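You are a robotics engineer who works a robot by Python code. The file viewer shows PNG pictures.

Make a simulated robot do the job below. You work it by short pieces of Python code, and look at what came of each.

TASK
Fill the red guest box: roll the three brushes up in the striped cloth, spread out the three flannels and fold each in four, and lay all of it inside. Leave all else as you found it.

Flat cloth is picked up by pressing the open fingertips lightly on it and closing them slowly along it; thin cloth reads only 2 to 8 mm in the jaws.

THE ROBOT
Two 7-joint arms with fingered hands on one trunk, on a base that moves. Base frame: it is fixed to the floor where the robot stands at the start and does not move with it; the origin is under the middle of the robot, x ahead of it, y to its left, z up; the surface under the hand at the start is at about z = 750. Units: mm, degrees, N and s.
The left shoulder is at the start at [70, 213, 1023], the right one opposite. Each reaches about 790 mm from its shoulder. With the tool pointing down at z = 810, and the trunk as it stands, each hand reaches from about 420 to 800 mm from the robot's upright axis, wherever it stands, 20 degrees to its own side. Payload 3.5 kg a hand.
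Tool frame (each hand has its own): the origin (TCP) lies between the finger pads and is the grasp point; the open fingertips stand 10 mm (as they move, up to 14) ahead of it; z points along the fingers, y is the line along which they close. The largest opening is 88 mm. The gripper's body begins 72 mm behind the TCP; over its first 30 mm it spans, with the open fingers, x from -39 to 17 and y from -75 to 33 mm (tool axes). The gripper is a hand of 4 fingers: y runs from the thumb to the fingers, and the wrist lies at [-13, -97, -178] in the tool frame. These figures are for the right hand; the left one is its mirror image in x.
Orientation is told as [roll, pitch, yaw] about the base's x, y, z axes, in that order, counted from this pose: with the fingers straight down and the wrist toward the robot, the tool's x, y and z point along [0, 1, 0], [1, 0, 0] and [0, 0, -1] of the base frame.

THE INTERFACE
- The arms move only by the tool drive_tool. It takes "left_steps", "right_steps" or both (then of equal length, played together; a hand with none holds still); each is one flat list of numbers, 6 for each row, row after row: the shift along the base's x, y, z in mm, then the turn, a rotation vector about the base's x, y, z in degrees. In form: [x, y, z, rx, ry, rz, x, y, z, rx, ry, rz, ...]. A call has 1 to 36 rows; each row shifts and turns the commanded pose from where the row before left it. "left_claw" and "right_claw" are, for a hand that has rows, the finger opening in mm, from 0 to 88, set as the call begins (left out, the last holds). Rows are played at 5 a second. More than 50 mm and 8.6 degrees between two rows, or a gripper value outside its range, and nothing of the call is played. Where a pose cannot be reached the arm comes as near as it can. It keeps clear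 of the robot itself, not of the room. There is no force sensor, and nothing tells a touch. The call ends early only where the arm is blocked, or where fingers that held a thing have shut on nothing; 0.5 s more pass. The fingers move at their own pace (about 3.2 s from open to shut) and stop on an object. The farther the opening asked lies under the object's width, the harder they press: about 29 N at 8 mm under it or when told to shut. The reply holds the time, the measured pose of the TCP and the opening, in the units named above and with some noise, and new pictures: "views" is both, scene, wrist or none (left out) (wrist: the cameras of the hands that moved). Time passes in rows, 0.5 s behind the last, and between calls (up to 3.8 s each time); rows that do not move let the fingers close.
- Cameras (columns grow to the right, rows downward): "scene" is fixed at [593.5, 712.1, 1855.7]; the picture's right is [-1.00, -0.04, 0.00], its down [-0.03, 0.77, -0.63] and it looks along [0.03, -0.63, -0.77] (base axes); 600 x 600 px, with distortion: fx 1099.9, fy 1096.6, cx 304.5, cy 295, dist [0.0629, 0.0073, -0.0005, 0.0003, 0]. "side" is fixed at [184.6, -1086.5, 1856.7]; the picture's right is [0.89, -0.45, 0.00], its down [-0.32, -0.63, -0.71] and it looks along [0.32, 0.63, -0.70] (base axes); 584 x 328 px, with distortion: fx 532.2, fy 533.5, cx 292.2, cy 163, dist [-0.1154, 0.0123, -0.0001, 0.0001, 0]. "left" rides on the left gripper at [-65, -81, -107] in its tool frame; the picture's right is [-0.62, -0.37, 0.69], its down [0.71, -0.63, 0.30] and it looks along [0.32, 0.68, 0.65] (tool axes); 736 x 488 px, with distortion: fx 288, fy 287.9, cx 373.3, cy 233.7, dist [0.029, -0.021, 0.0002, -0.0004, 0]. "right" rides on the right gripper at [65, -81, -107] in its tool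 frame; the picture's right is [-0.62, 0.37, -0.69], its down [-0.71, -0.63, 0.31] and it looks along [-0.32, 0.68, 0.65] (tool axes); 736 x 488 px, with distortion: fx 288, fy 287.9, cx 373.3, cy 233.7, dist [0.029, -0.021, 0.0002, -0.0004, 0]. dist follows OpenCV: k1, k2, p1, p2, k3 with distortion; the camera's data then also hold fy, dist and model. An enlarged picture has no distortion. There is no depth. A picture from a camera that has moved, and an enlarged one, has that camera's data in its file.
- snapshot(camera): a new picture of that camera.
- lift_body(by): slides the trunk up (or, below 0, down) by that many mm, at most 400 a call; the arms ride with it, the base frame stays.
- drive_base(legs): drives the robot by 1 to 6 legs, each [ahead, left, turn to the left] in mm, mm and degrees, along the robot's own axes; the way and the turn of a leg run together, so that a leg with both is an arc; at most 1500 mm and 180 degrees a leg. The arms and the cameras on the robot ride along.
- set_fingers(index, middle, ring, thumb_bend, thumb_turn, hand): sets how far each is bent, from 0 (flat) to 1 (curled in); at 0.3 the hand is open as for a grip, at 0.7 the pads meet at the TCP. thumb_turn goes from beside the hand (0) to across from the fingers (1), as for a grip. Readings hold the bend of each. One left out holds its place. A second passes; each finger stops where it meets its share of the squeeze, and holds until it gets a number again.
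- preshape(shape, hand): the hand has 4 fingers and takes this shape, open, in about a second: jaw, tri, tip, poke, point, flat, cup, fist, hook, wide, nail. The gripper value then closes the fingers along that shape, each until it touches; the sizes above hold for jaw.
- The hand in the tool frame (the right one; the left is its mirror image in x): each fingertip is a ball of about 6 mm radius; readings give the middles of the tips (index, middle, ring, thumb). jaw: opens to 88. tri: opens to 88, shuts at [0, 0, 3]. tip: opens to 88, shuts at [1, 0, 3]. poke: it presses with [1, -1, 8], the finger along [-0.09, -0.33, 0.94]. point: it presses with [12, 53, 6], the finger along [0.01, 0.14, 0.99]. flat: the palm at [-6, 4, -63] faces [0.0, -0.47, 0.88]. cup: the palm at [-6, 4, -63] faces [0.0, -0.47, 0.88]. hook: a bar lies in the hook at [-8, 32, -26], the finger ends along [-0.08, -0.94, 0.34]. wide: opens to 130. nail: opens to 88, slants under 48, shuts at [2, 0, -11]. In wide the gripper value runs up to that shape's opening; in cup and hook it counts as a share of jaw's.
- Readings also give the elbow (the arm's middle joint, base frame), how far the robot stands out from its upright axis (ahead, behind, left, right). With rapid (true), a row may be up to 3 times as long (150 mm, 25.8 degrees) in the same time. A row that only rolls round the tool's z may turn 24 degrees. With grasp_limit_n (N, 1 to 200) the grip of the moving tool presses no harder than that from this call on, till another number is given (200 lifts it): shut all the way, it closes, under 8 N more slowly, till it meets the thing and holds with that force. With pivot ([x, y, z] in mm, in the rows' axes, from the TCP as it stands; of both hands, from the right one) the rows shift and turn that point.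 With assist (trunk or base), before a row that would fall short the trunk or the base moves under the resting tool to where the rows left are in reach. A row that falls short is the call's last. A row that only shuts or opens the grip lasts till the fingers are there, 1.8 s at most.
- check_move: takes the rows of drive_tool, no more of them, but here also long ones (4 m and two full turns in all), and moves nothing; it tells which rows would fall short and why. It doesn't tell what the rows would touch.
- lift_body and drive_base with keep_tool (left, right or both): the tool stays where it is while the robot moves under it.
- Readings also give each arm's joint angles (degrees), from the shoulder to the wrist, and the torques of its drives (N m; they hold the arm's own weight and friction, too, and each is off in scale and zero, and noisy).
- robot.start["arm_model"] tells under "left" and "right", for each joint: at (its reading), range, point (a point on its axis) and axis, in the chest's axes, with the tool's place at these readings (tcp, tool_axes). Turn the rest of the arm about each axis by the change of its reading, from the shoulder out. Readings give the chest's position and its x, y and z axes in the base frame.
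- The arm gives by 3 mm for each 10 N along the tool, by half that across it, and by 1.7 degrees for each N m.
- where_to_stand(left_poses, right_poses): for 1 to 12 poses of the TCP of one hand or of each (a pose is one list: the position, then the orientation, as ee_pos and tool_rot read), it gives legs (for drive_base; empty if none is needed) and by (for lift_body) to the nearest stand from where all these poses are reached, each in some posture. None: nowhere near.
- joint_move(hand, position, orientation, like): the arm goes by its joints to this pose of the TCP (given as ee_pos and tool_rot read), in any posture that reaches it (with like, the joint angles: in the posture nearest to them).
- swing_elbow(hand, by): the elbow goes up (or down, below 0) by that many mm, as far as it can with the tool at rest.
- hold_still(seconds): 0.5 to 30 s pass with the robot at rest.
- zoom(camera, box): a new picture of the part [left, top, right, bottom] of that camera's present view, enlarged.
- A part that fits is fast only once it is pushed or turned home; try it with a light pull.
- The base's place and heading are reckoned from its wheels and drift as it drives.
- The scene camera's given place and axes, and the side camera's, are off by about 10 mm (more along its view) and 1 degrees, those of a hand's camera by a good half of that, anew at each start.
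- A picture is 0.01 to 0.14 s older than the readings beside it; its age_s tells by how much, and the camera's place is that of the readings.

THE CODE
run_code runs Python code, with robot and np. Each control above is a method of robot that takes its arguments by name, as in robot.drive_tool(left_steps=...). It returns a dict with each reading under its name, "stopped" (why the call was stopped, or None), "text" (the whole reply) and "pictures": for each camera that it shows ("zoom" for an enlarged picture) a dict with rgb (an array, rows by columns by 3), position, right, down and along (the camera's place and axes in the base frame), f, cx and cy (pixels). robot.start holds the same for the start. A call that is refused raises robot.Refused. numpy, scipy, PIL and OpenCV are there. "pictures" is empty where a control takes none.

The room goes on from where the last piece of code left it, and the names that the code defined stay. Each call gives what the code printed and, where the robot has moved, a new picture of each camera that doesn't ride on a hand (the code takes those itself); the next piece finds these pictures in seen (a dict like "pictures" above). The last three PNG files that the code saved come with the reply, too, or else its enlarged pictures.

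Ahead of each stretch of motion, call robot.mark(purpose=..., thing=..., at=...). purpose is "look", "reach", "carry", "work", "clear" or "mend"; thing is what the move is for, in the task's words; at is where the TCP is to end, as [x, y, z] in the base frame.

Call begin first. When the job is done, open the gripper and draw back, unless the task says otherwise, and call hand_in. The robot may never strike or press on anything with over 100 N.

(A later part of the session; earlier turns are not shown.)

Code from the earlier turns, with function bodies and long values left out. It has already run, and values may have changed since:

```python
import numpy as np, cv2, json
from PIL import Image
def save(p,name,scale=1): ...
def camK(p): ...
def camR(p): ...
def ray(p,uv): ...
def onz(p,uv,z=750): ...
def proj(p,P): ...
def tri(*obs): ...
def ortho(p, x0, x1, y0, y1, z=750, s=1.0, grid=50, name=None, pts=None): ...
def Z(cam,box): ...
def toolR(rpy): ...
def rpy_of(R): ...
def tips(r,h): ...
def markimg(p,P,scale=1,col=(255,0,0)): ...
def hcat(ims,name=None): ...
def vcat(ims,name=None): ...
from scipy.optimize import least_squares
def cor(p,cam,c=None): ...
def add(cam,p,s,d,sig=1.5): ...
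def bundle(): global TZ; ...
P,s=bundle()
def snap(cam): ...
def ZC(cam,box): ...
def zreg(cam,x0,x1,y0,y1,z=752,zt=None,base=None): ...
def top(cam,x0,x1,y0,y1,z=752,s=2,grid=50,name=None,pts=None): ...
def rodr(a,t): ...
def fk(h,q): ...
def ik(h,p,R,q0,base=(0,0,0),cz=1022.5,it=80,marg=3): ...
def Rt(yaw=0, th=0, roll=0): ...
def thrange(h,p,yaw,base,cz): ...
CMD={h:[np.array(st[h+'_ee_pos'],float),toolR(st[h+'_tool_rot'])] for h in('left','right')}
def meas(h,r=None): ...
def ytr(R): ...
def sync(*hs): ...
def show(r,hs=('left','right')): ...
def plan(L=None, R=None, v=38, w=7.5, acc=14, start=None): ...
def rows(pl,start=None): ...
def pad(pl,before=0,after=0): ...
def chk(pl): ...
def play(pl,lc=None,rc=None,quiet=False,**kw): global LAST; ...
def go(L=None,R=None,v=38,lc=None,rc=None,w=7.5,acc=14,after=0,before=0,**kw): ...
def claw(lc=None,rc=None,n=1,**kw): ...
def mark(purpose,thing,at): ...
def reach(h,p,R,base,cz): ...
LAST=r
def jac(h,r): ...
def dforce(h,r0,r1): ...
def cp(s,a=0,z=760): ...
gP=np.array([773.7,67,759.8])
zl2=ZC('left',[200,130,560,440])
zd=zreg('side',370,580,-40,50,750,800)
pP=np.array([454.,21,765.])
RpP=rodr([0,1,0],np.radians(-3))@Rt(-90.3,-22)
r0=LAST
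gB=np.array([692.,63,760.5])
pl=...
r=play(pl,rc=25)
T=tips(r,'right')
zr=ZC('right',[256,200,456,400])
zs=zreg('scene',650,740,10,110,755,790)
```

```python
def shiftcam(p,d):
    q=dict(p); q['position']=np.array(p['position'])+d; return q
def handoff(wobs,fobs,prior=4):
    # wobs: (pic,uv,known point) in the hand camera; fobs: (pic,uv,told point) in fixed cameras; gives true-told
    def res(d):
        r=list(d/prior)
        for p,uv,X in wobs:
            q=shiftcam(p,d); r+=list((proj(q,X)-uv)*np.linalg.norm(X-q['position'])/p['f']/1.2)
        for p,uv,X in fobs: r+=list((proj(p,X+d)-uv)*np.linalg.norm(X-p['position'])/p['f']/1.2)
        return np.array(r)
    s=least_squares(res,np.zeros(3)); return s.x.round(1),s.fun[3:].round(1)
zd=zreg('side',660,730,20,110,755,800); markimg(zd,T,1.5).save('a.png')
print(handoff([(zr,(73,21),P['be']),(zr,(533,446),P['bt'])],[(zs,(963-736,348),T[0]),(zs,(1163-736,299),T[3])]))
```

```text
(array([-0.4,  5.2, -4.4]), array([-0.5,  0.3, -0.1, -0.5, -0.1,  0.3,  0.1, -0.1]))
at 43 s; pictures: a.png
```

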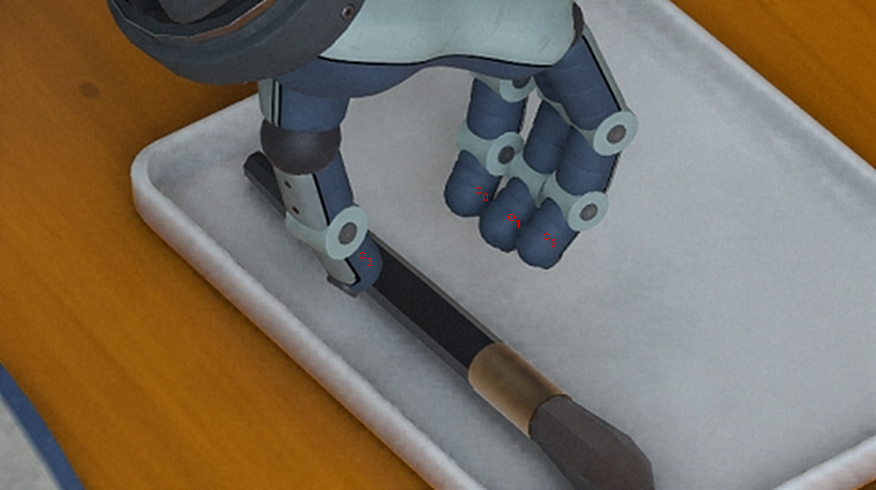

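```python
gB=np.array([692.,59,763.3]); r0=LAST
mark('reach','black brush',gB)
r=go(R=[(gB+[0,0,10],None),(gB,None)],v=[12,8],acc=6); f=dforce('right',r0,r); print(f,r['right_joint torques'],r0['right_joint torques'])
if f[2]<1.5:
    gB[2]-=2; r=go(R=[(gB,None)],v=5); print(dforce('right',r0,r))
r=claw(rc=0,n=1,grasp_limit_n=10); print(dforce('right',r0,r),r['right_fingertips'])
zr=ZC('right',[256,200,456,400]); zs=zreg('scene',650,740,10,110,755,790); hcat([zr,zs],'a.png')
```

```text
t 44.6 stopped: None base [79.7, -0.9, 0.1] chest [82.5, 1.2, 1023.0]
  right [691.9  58.6 764.6] ytr [ 9.9 -0.1 -0.2] err [-0.1 -0.4  1.3] w 24.1 q [107, -10, 50, 65, 44, 2, -18]
[-1.1 -0.5  3.3] [15.01, 0.99, 3.2, -3.16, -0.28, 0.08, -0.06] [16.62, 2.23, 3.91, -2.98, -0.3, 0.28, 0.01]
t 46.2 stopped: None base [79.7, -0.9, 0.1] chest [82.5, 1.2, 1022.9]
  right [691.8  58.6 764.3] ytr [ 9.9 -0.1 -0.2] err [-0.2 -0.4  1. ] w 9.3 q [107, -10, 50, 65, 44, 2, -18]
[-1.6 -0.6  2.8] [[5.2, 10.7, 2.3], [-9.4, 10.7, 3.2], [-24.3, 8.3, 0.4], [1.1, -9.9, 2.6]]
at 46 s; pictures: scene, side, a.png
```

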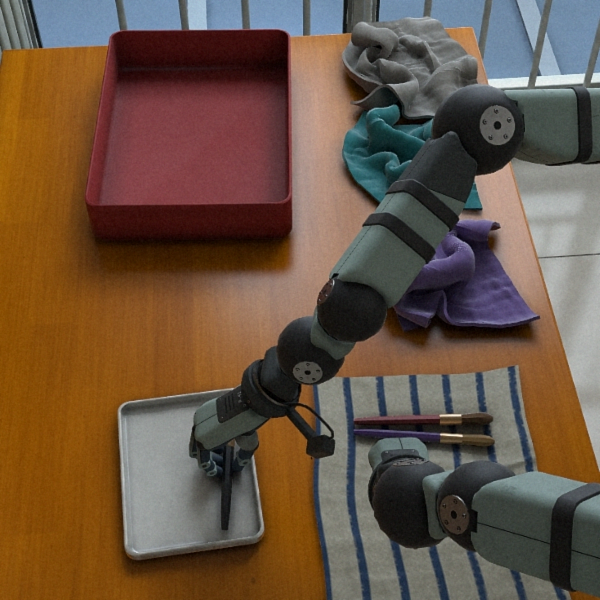

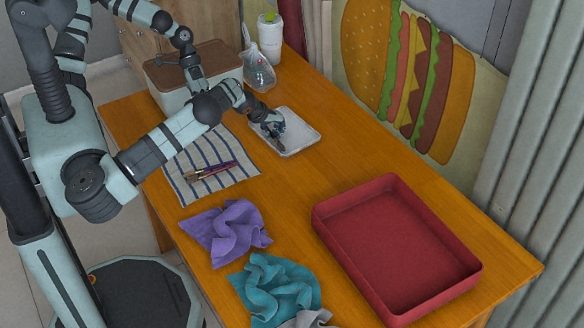

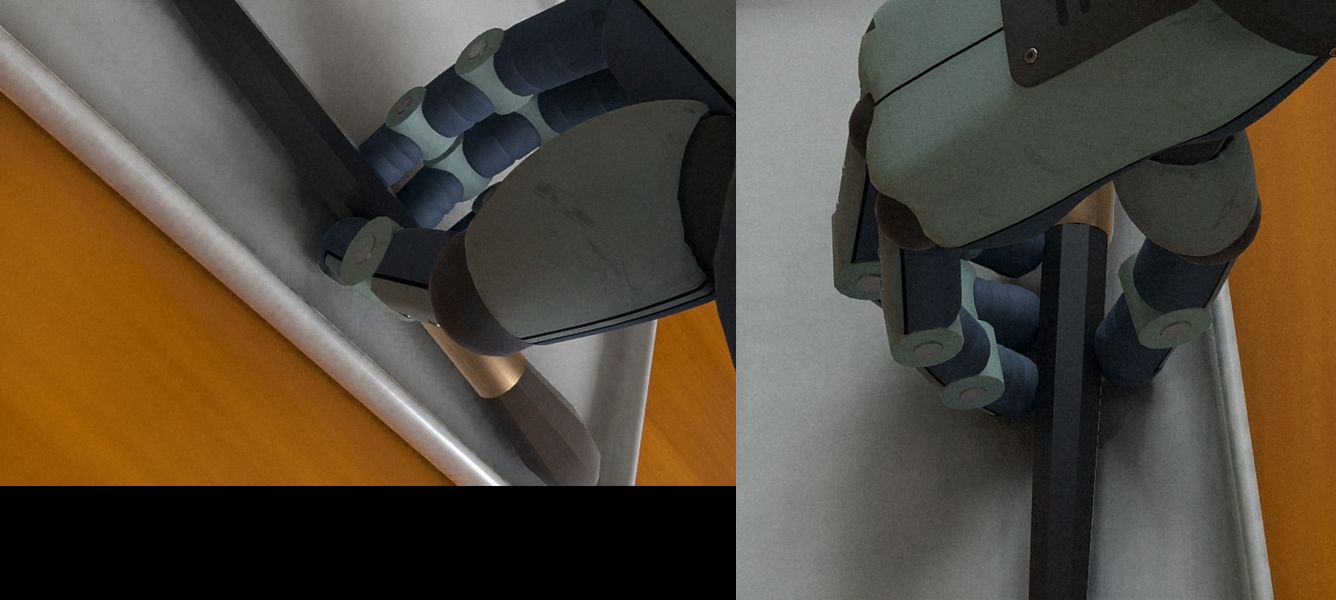

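```python
pB=np.array([458.,4,774.])
mark('carry','black brush',pB)
pl=plan(R=[(gB+[1,0,24],None),(gB+[-40,-30,60],Rt(32)),(pB+[30,-2,45],Rt(88)),(pB+[0,0,18],Rt(97))],v=[8,26,32,22],acc=7); chk(pl)
r=play(pl); T=tips(r,'right')
zr=ZC('right',[176,110,536,470]); zs=zreg('scene',370,570,-50,60,750,800); hcat([zr,markimg(zs,T)],'a.png'); zd=zreg('side',370,580,-40,50,750,800); markimg(zd,T,1.5).save('b.png')
```

```text
19 rows: every row is in reach
right fingertips at the last pose, as now bent (base frame): [[451.0, 14.0, 789.0], [465.0, 15.0, 789.0], [480.0, 15.0, 792.0], [458.0, -6.0, 790.0]]
t 50.3 stopped: None base [79.7, -0.9, 0.1] chest [82.6, 0.8, 1023.2]
  right [457.1   2.8 793. ] ytr [96.9  0.1  0.2] err [-0.9 -1.2  1. ] w 8.7 q [123, 22, 46, 117, 12, -16, -88]
at 50 s; pictures: scene, side, a.png, b.png
```

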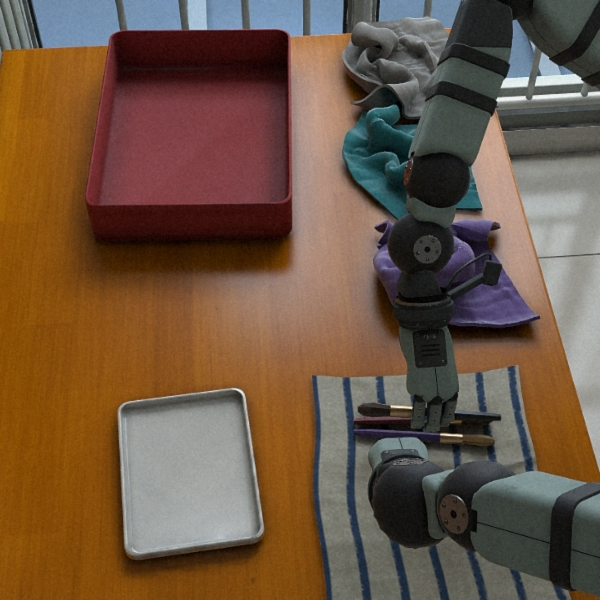

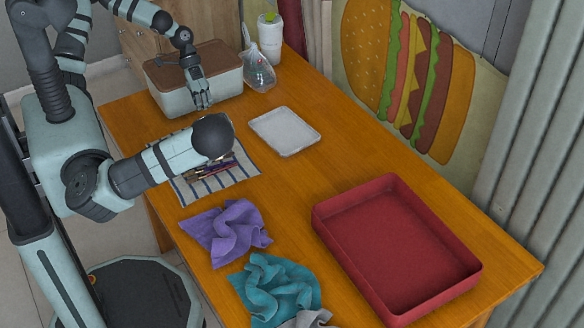

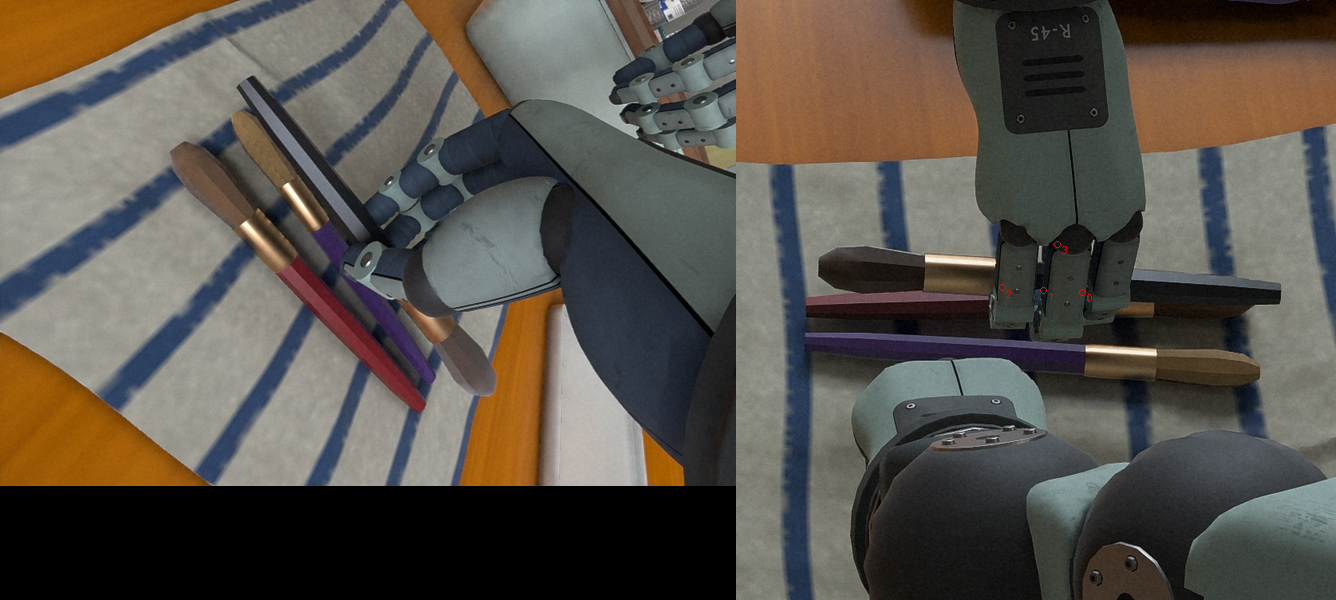

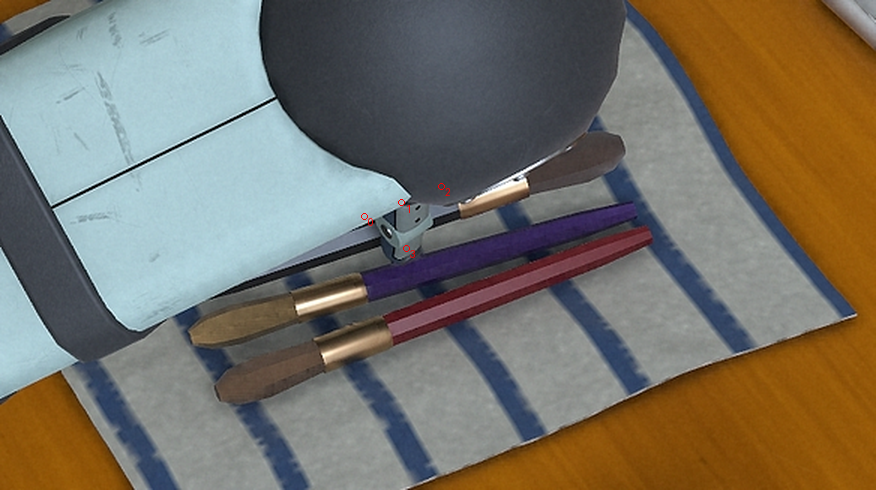

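```python
for n,a,b,c in(('b tip',(819,268),(623,150),(488,390)),('b tail',(1280,293),None,(244,82)),('r tail',(806,307),(651,236),(418,406)),('r tip',None,(218,391),(177,148)),('p tail',(806,341),(635,209),(430,380)),('p tip',(1259,371),(191,337),(238,114))):
    ob=[]
    if a: ob.append((zs,(a[0]-736,a[1])))
    if b: ob.append((zd,np.array(b)/1.5))
    o2=tri(*ob)[0].round(1) if len(ob)==2 else None
    X,e=tri(*ob,(zr,c)); print(n,X.round(1),e,o2)
```

```text
b tip [544.3   3.  790.1] [1.1, 0.5, 1.4] [543.8   3.5 789.3]
b tail [380.    8.2 785.3] [0.1, 0.1] None
r tail [547.6  -5.4 751.3] [1.0, 1.0, 1.3] [547.5  -4.4 751.7]
r tip [384.1 -14.9 760.3] [0.7, 0.7] None
p tail [547.9   9.3 751.8] [1.2, 1.2, 1.7] [547.7  10.5 752.3]
p tip [384.7  20.6 753.5] [0.4, 0.7, 0.8] [384.6  21.1 754. ]
at 50 s; pictures: none, as the robot has not moved
```

```python
pB=np.array([461.5,3.5,775.]); r0=LAST
r=go(R=[(pB,Rt(97.5))],v=9,acc=6); print(dforce('right',r0,r))
mark('clear','black brush',pB+[0,0,25])
r=claw(rc=20,n=1,quiet=True)
mark('reach','striped cloth',[388,-58,762])
pl=plan(R=[(pB+[0,0,22],None),([410,-45,805],Rt(95)),([388,-60,790],Rt(94.4))],L=[([505,160,868],None),([535,20,835],Rt(-85.6)),([540,-44,790],Rt(-85.6))],v=[14,32,22],acc=10); chk(pl)
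r=play(pl,lc=26,rc=26)
hcat([top('scene',320,620,-120,100,z=750.5,s=2.5),top('side',320,620,-120,100,z=750.5,s=2.5)],'a.png')
hcat([top('left',320,620,-120,100,z=750.5,s=2.5),top('right',320,620,-120,100,z=750.5,s=2.5)],'b.png')
```

```text
t 51.6 stopped: None base [79.7, -0.9, 0.1] chest [82.6, 0.7, 1023.2]
  right [460.9   3.  775.5] ytr [97.4  0.1  0.3] err [-0.6 -0.5  0.5] w 8.4 q [120, 21, 44, 116, 11, -16, -90]
[ 0.9  0.9 -1.2]
13 rows: every row is in reach
left fingertips at the last pose, as now bent (base frame): [[537.0, -60.0, 785.0], [551.0, -60.0, 786.0], [565.0, -59.0, 789.0], [540.0, -29.0, 786.0]]
right fingertips at the last pose, as now bent (base frame): [[381.0, -45.0, 788.0], [396.0, -44.0, 787.0], [409.0, -43.0, 791.0], [389.0, -77.0, 787.0]]
t 57.2 stopped: None base [79.7, -0.9, 0.1] chest [82.6, -0.6, 1022.8]
  left [541.1 -44.9 789.4] ytr [-86.    0.   -0.1] err [ 1.1 -0.9 -0.6] w 23.8 q [120, 11, 43, 98, 7, -19, -76]
  right [387.2 -60.6 790.3] ytr [94.2 -0.3  0.1] err [-0.8 -0.6  0.3] w 24.1 q [129, 36, 39, 138, 14, -6, -92]
at 57 s; pictures: scene, side, a.png, b.png
```

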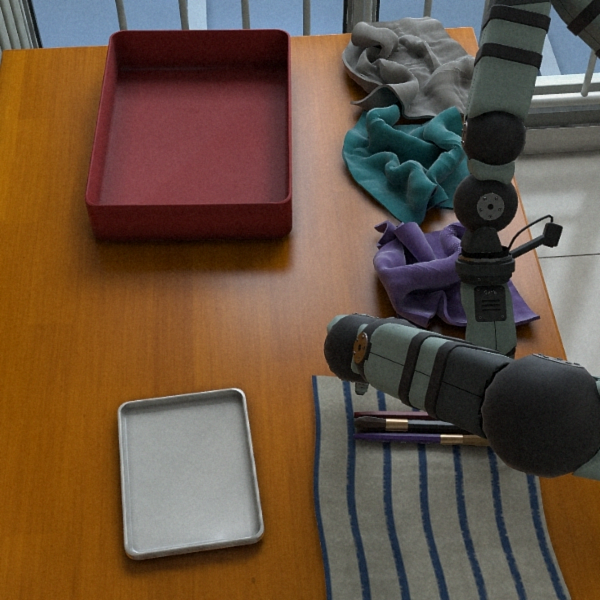

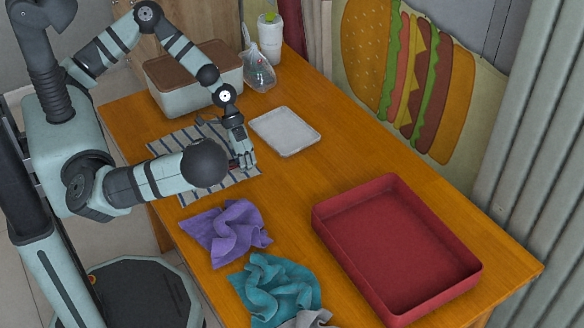

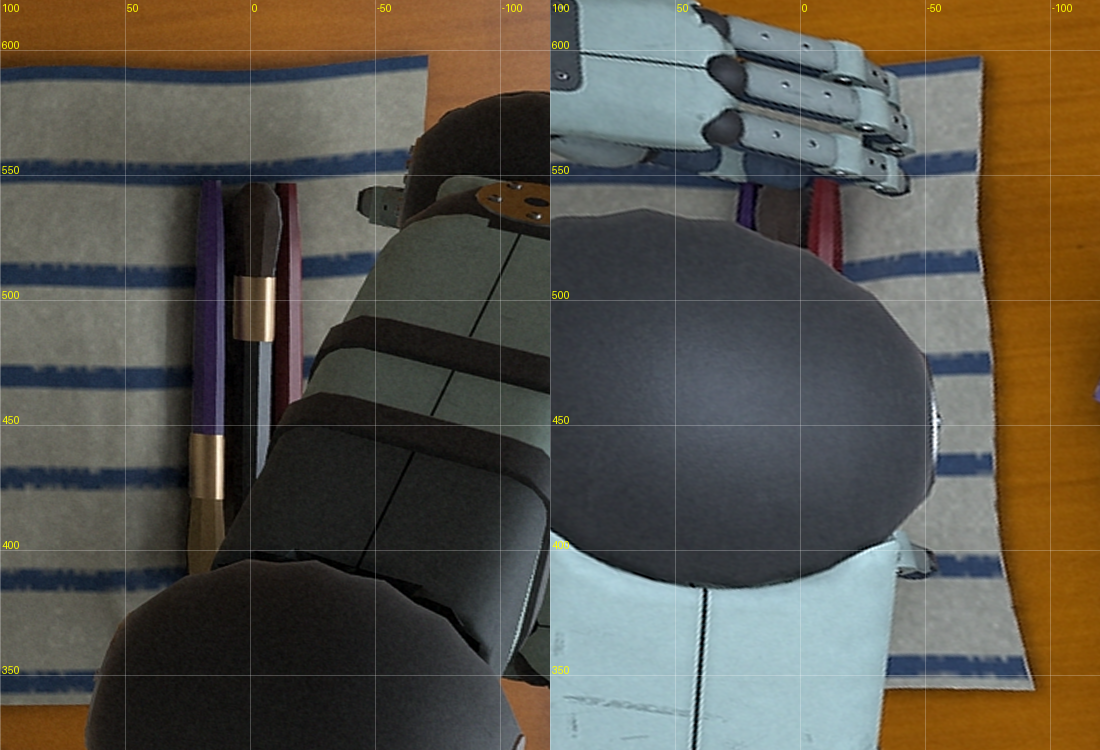

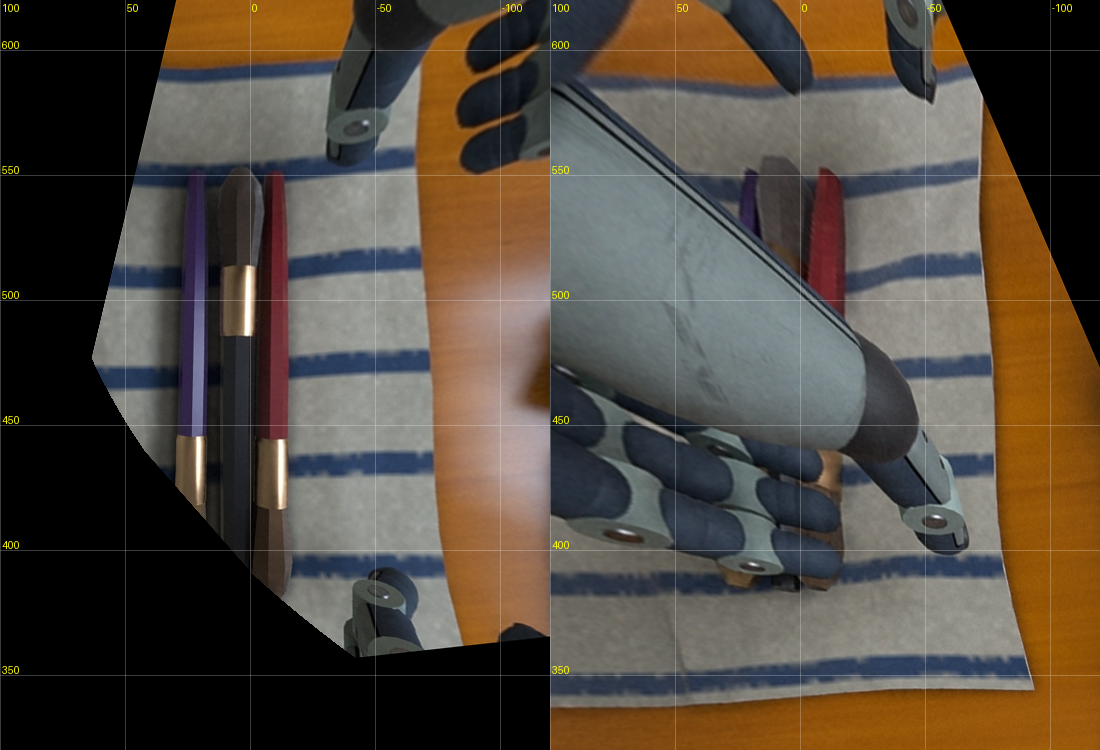

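```python
def touch(tg,zmin,fmin=2.5,step=1.5,ref=None):
    # lower the hands in tg in small steps till each presses with fmin
    ref=ref or LAST
    for k in range(8):
        f={h:dforce(h,ref,LAST) for h in tg}; print({h:(round(CMD[h][0][2],1),LAST[h+'_ee_pos'][2],f[h].tolist()) for h in tg})
        todo={h:[(CMD[h][0]-[0,0,step],CMD[h][1])] for h in tg if f[h][2]<fmin and CMD[h][0][2]-step>=zmin}
        if not todo:break
        play(todo,quiet=True)
eL=np.array([541.,-43,762.]); eR=np.array([388.,-59,762.5]); r0=LAST
mark('reach','striped cloth',eR)
r=go(L=[(eL+[0,0,10],None),(eL,None)],R=[(eR+[0,0,10],None),(eR,None)],v=[13,7],acc=6)
touch(['left','right'],756,ref=r0)
zl=ZC('left',[260,170,500,400]); zr=ZC('right',[236,170,476,400]); hcat([zl,zr],'a.png')
```

```text
t 58.5 stopped: None base [79.7, -0.9, 0.1] chest [82.7, -0.6, 1022.8]
  left [541.4 -43.3 761.7] ytr [-86.    0.   -0.1] err [ 0.4 -0.3 -0.3] w 23.8 q [116, 10, 42, 97, 5, -17, -78]
  right [387.4 -59.7 762.8] ytr [94.2 -0.2  0.1] err [-0.6 -0.7  0.3] w 24.1 q [124, 35, 38, 136, 12, -3, -96]
{'left': (np.float64(762.0), 761.7, [0.0, 1.4, 1.7]), 'right': (np.float64(762.5), 762.8, [0.0, 1.2, -2.0])}
{'left': (np.float64(760.5), 760.2, [0.3, 0.6, 1.0]), 'right': (np.float64(761.0), 761.0, [0.3, 0.9, -1.4])}
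{'left': (np.float64(759.0), 759.4, [-0.2, 0.7, 2.4]), 'right': (np.float64(759.5), 760.5, [0.6, -0.2, 0.3])}
{'left': (np.float64(757.5), 759.1, [-0.2, 0.6, 4.4]), 'right': (np.float64(758.0), 759.4, [1.1, 2.6, -0.6])}
{'left': (np.float64(757.5), 759.1, [0.0, 0.3, 3.6]), 'right': (np.float64(756.5), 759.1, [0.9, 0.7, 3.8])}
at 61 s; pictures: scene, side, a.png
```

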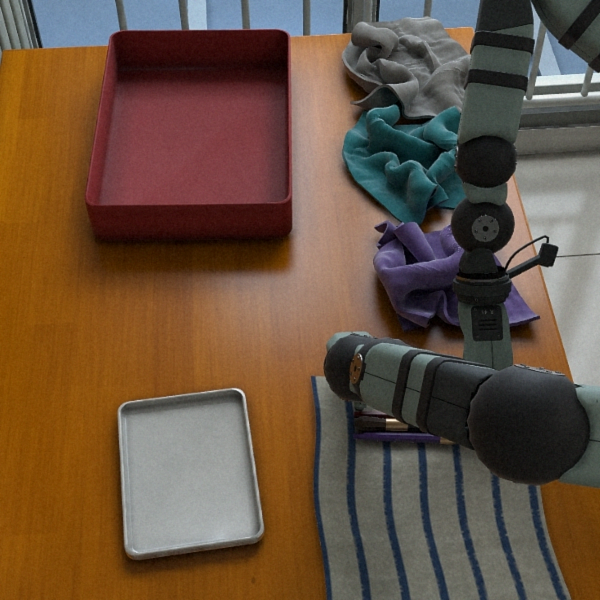

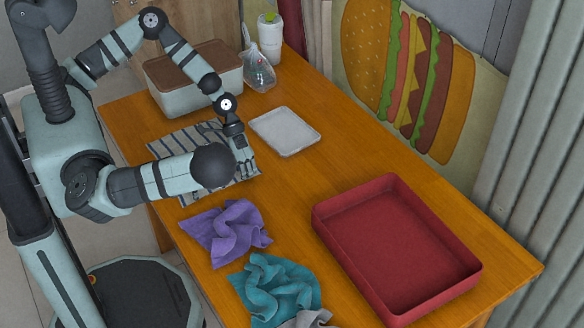

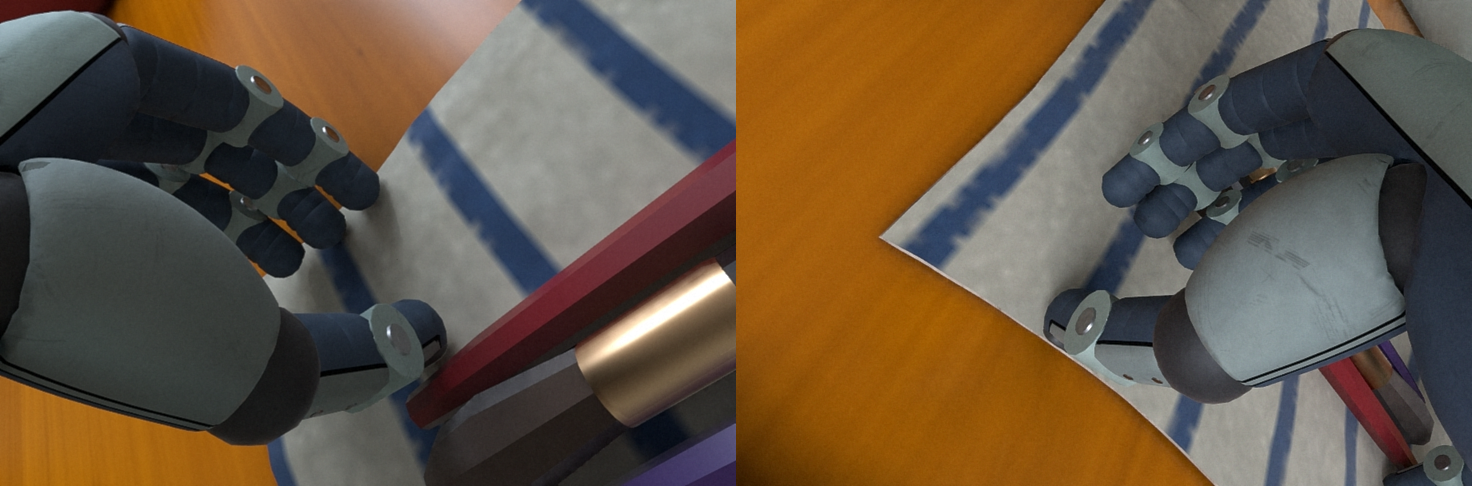

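```python
mark('work','striped cloth',CMD['right'][0])
r=claw(lc=0,rc=0,n=1,grasp_limit_n=20); print(r['left_fingertips'],r['right_fingertips'])
zl=ZC('left',[260,170,500,400]); zr=ZC('right',[236,170,476,400]); hcat([zl,zr],'a.png'); zd=zreg('side',340,600,-100,50,750,800); save(zd,'b.png',1.5)
```

```text
t 63.3 stopped: None base [79.7, -0.9, 0.1] chest [81.4, -0.5, 1022.7]
  left [540.  -44.  759.3] ytr [-85.6  -0.1  -0.3] err [-1.  -1.   1.8] w 0.0 q [116, 10, 42, 97, 5, -17, -78]
  right [389.2 -57.8 760. ] ytr [94.2 -0.3 -0.4] err [1.2 1.2 3.5] w 0.0 q [123, 34, 38, 136, 12, -2, -96]
[[-6.5, 3.6, 3.7], [9.6, 2.5, 3.3], [22.9, -0.9, -0.1], [1.0, -5.6, 1.9]] [[4.8, 1.1, 3.3], [-6.2, 1.9, 3.6], [-22.8, -1.5, 1.3], [-0.6, -6.7, 3.4]]
at 63 s; pictures: scene, side, a.png, b.png
```

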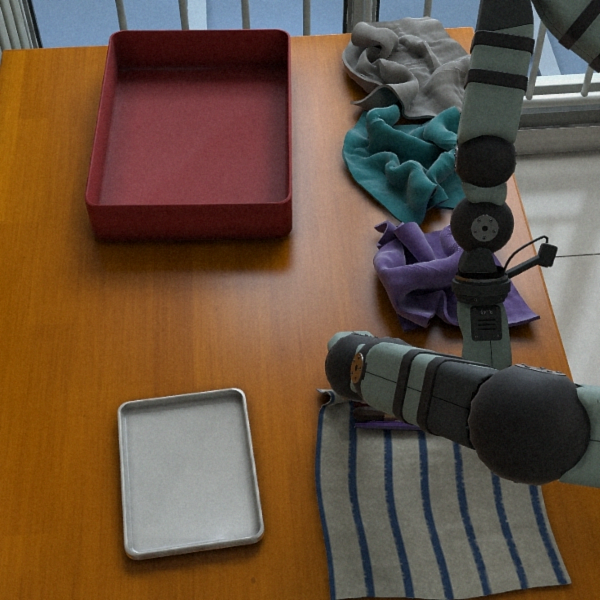

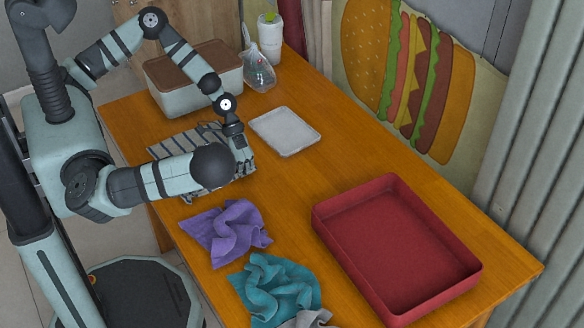

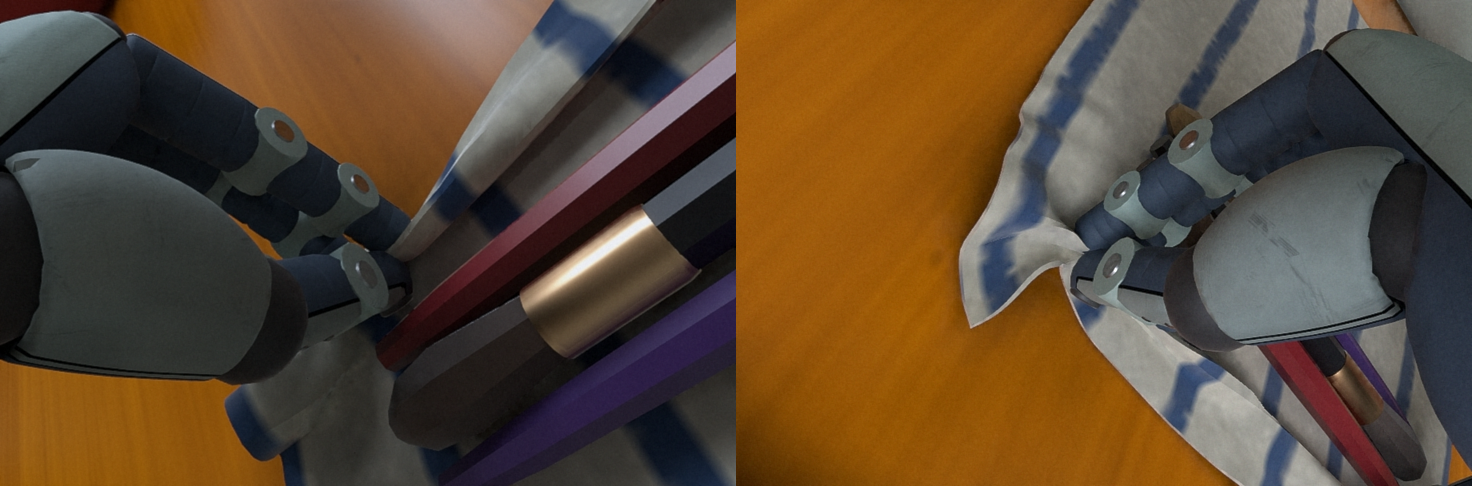

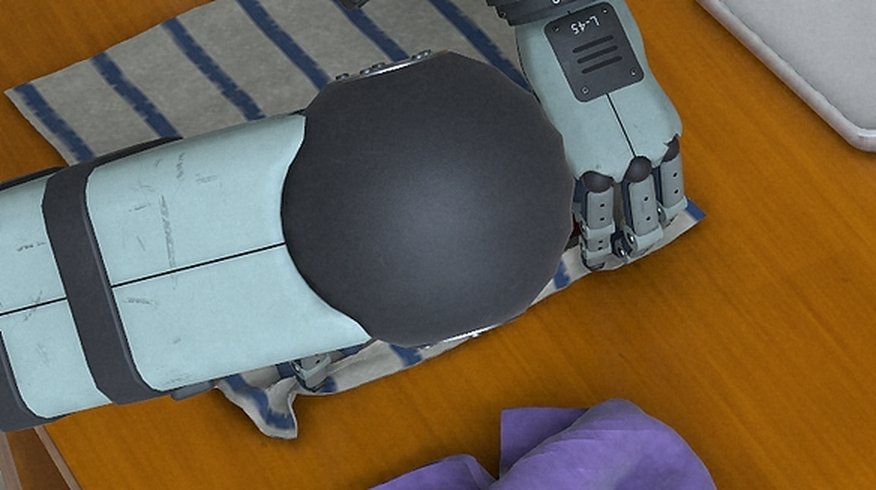

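```python
mark('work','striped cloth',[388,-28,797])
r=go(L=[([541,-41,775],None),([541,-20,795],Rt(-85.6,-12))],R=[([388,-54,776],None),([388,-28,797],Rt(94.4,18))],v=[9,12],acc=6)
zl=ZC('left',[200,110,620,470]); zr=ZC('right',[116,110,536,470]); hcat([zl,zr],'a.png'); zd=zreg('side',330,600,-100,60,750,800); zs=zreg('scene',330,610,-80,80,750,800); hcat([zs,zd],'b.png')
```

```text
t 65.4 stopped: None base [79.7, -0.9, 0.1] chest [82.5, -0.2, 1022.2]
  left [539.9 -20.2 793.4] ytr [-85.8 -11.8  -0.1] err [-1.1 -0.2 -1.6] w 0.0 q [116, 23, 42, 103, -2, -17, -84]
  right [388.7 -27.6 797.1] ytr [94.4 18.  -0.2] err [0.7 0.4 0.1] w 0.0 q [134, 13, 50, 132, 24, -10, -70]
at 65 s; pictures: scene, side, a.png, b.png
```

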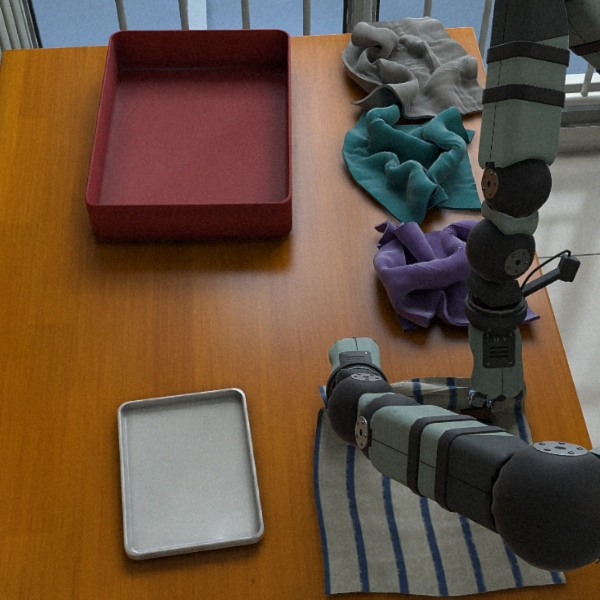

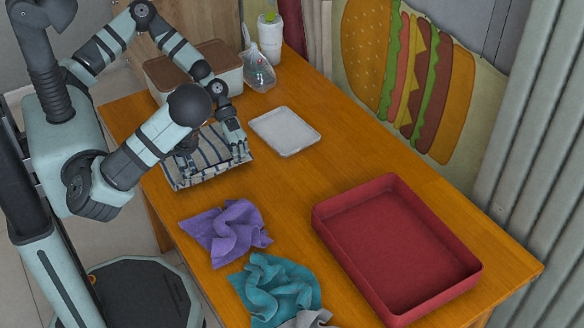

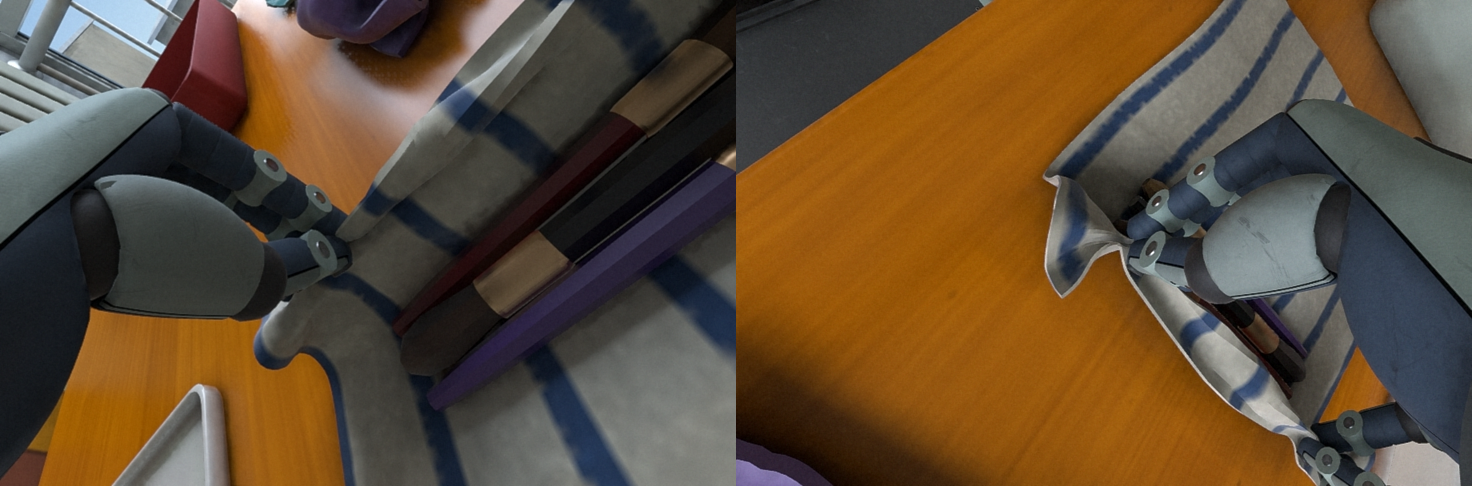

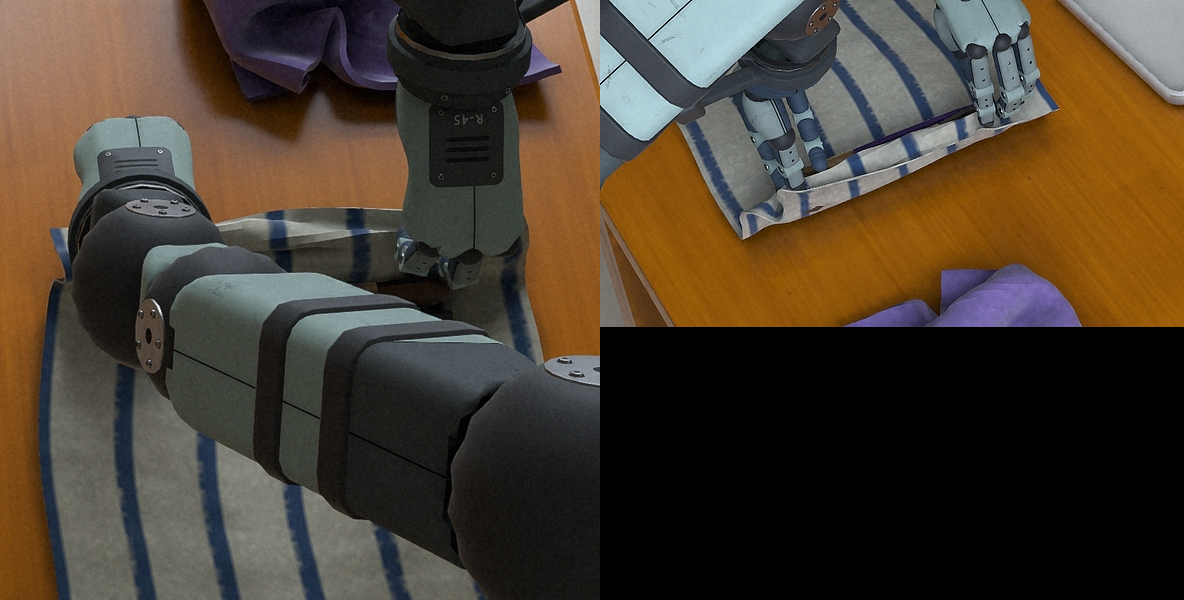

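```python
OFF={'left':np.array([0,-4.5,0.]),'right':np.array([0,0,0.])}
zl_=shiftcam(zl,OFF['left'])
for n,uv,z in(('p tail',(436,401),754),('b tip',(405,352),759),('r tail',(397,328),755),('r ferrule',(655,112),757),('p ferrule',(727,160),756)): print(n,onz(zl_,uv,z).round(1))
print('p tip',onz(zr,(1152-736,183),757).round(1))
S=snap('scene'); print('FL',onz(S,(329,594),750).round(1),'NL',onz(S,(566,583),750).round(1))
za=ZC('left',[300,250,460,400]); zb=ZC('right',[250,190,410,340]); hcat([za,zb],'a.png')
zd=zreg('side',330,600,-50,10,750,800); save(zd,'b.png',2)
```

```text
p tail [544.6  23.6 754. ]
b tip [546.2   7.8 759. ]
r tail [548.5  -3.3 755. ]
r ferrule [442.2  -9.6 757. ]
p ferrule [443.   11.4 756. ]
p tip [386.    7.5 757. ]
FL [574.9 210.6 750. ] NL [324.4 192.1 750. ]
at 65 s; pictures: a.png, b.png
```

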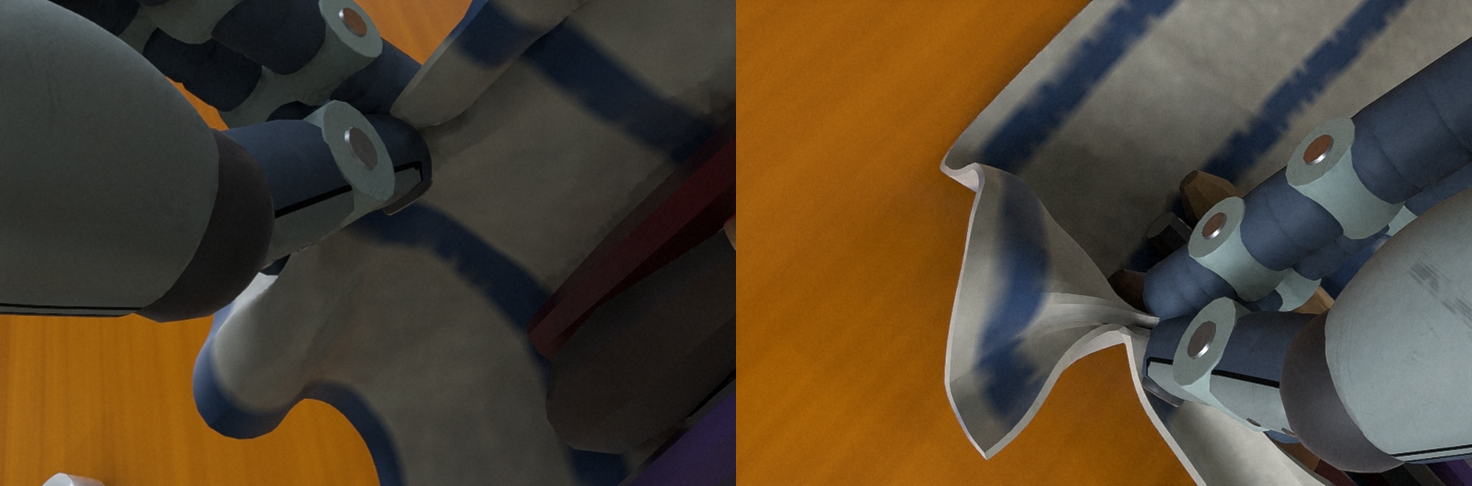

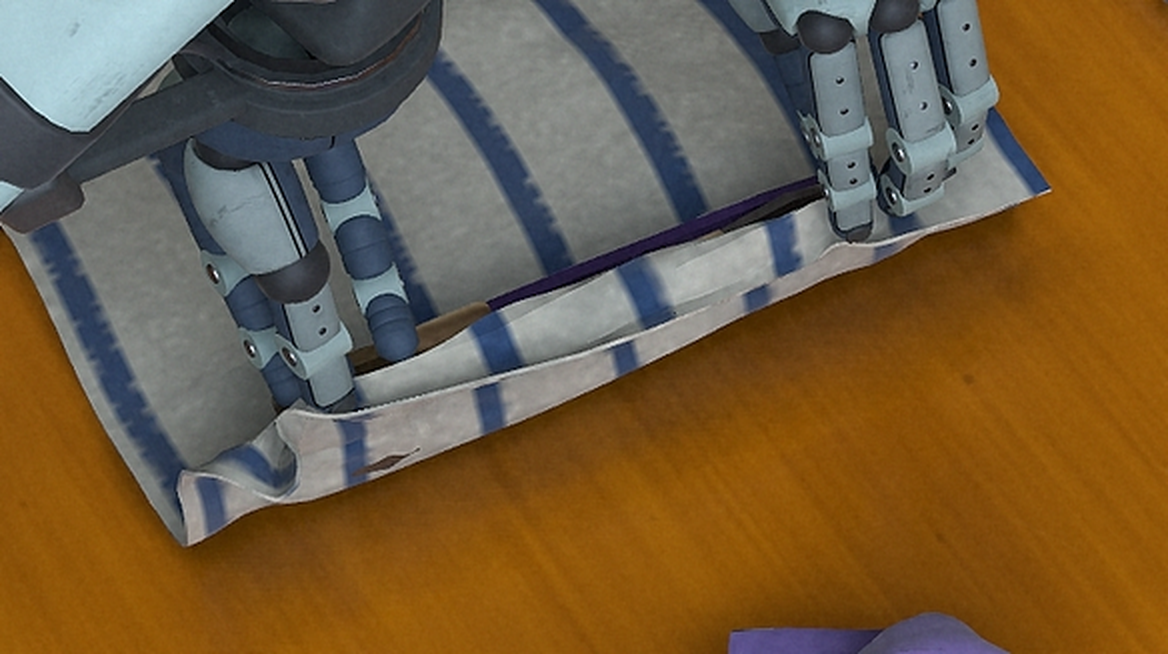

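```python
mark('work','striped cloth',[389,12,782])
pl=plan(L=[([541,5,794],Rt(-85.6,-17)),([540,26,780],Rt(-85.6,-22))],R=[([389,-7,797],Rt(94.4,25)),([389,12,782],Rt(94.4,32))],v=10,acc=6); chk(pl)
r=play(pl)
zl=ZC('left',[200,110,620,470]); zr=ZC('right',[116,110,536,470]); hcat([zl,zr],'a.png'); zd=zreg('side',330,600,-60,80,750,800); zs=zreg('scene',330,610,-60,100,750,800); hcat([zs,zd],'b.png')
```

```text
7 rows: every row is in reach
left fingertips at the last pose, as now bent (base frame): [[536.0, 20.0, 777.0], [550.0, 22.0, 778.0], [564.0, 28.0, 779.0], [542.0, 28.0, 776.0]]
right fingertips at the last pose, as now bent (base frame): [[384.0, 11.0, 779.0], [395.0, 12.0, 777.0], [412.0, 12.0, 782.0], [390.0, 4.0, 784.0]]
t 67.0 stopped: None base [79.7, -0.9, 0.1] chest [82.5, 1.3, 1021.8]
  left [538.8  26.1 779.2] ytr [-85.9 -22.2  -0.2] err [-1.2  0.1 -0.8] w 0.0 q [111, 34, 38, 104, -12, -22, -94]
  right [390.2  13.8 782.5] ytr [94.2 31.7 -0.2] err [1.2 1.8 0.5] w 0.0 q [134, -7, 55, 119, 31, -18, -60]
at 67 s; pictures: scene, side, a.png, b.png
```

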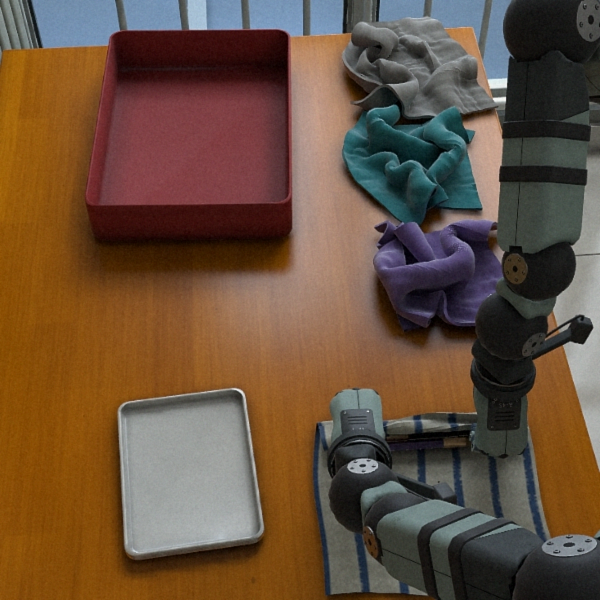

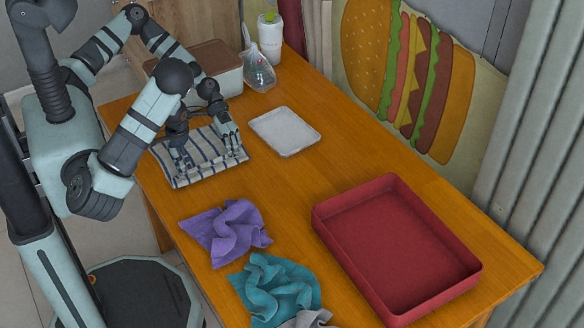

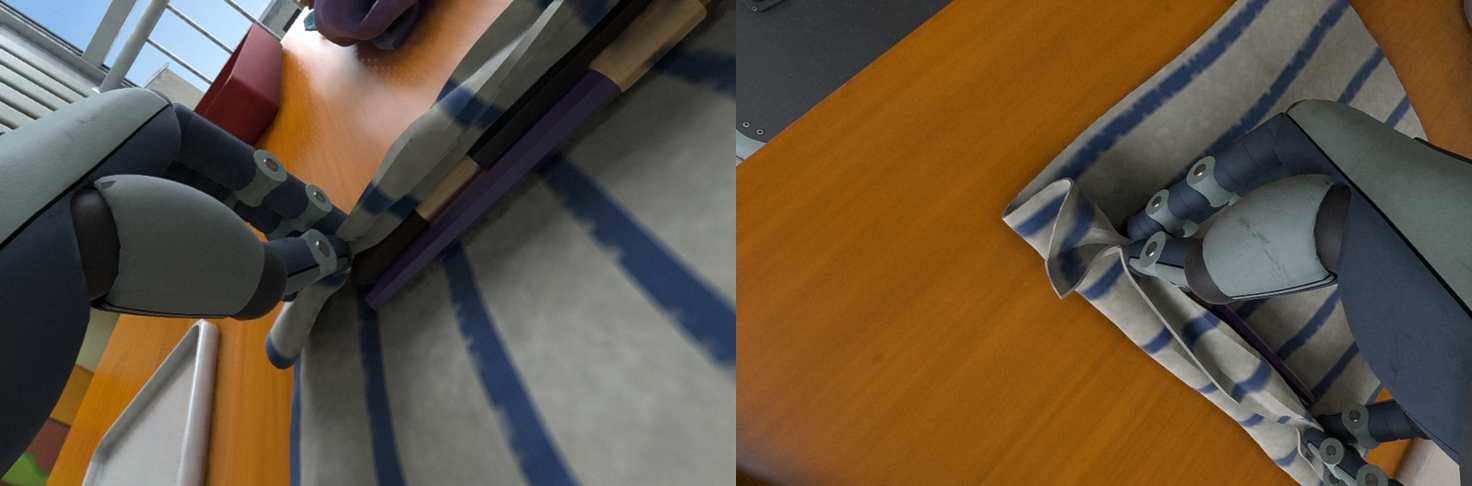

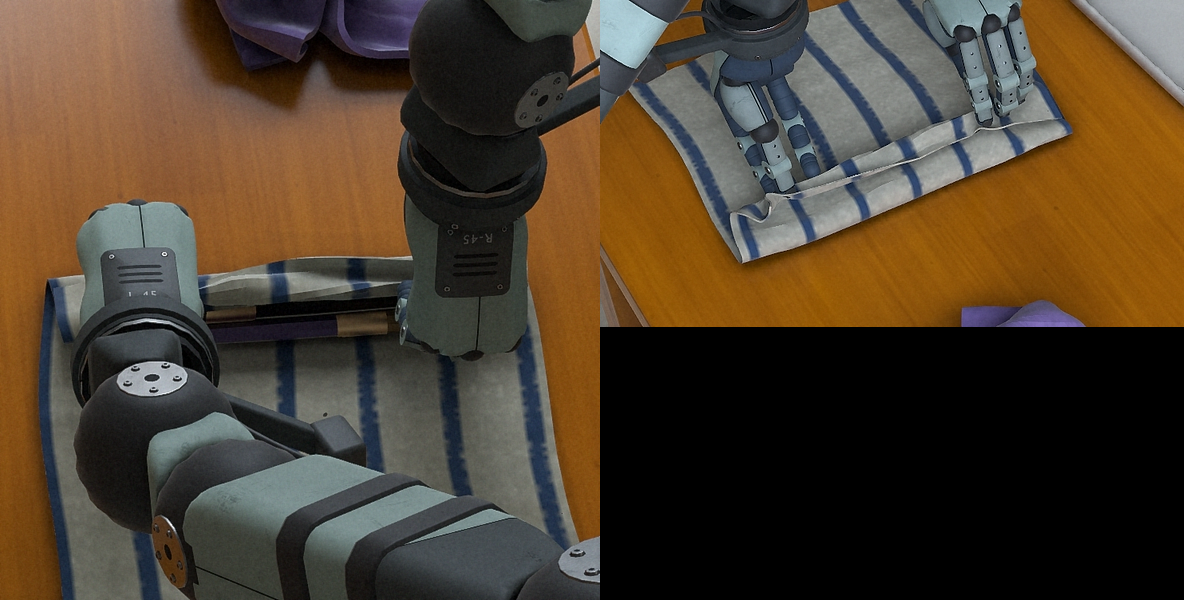

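```python
mark('clear','striped cloth',[450,12,812])
r=claw(rc=24,n=1,quiet=True)
mark('reach','striped cloth',[455,12,812])
pl=plan(R=[([391,20,805],Rt(94.4,22)),([425,16,818],Rt(94.4,8)),([455,12,815],Rt(94.4,0))],v=[12,20,20],acc=8); chk(pl)
r=play(pl,rc=62)
def look(x0,x1,y0,y1,z0=750,z1=800,lb=[200,110,620,470],rb=[116,110,536,470],hands=True):
    global zl,zr,zs,zd
    if hands:
        zl=ZC('left',lb); zr=ZC('right',rb); hcat([zl,zr],'a.png')
    zd=zreg('side',x0,x1,y0,y1,z0,z1); zs=zreg('scene',x0,x1,y0,y1,z0,z1)
    hcat([zs,Image.fromarray(zd['rgb']).resize((876,int(zd['rgb'].shape[0]*1.5)),Image.LANCZOS)],'b.png')
look(330,610,-50,80)
```

```text
8 rows: every row is in reach
right fingertips at the last pose, as now bent (base frame): [[448.0, 29.0, 812.0], [462.0, 30.0, 812.0], [476.0, 31.0, 814.0], [456.0, -7.0, 813.0]]
t 71.5 stopped: None base [79.7, -0.9, 0.1] chest [82.6, 0.4, 1022.8]
  right [454.1  12.3 816. ] ytr [94.5 -0.1  0.3] err [-0.9  0.3  1. ] w 59.7 q [125, 22, 49, 119, 14, -16, -83]
at 72 s; pictures: scene, side, a.png, b.png
```

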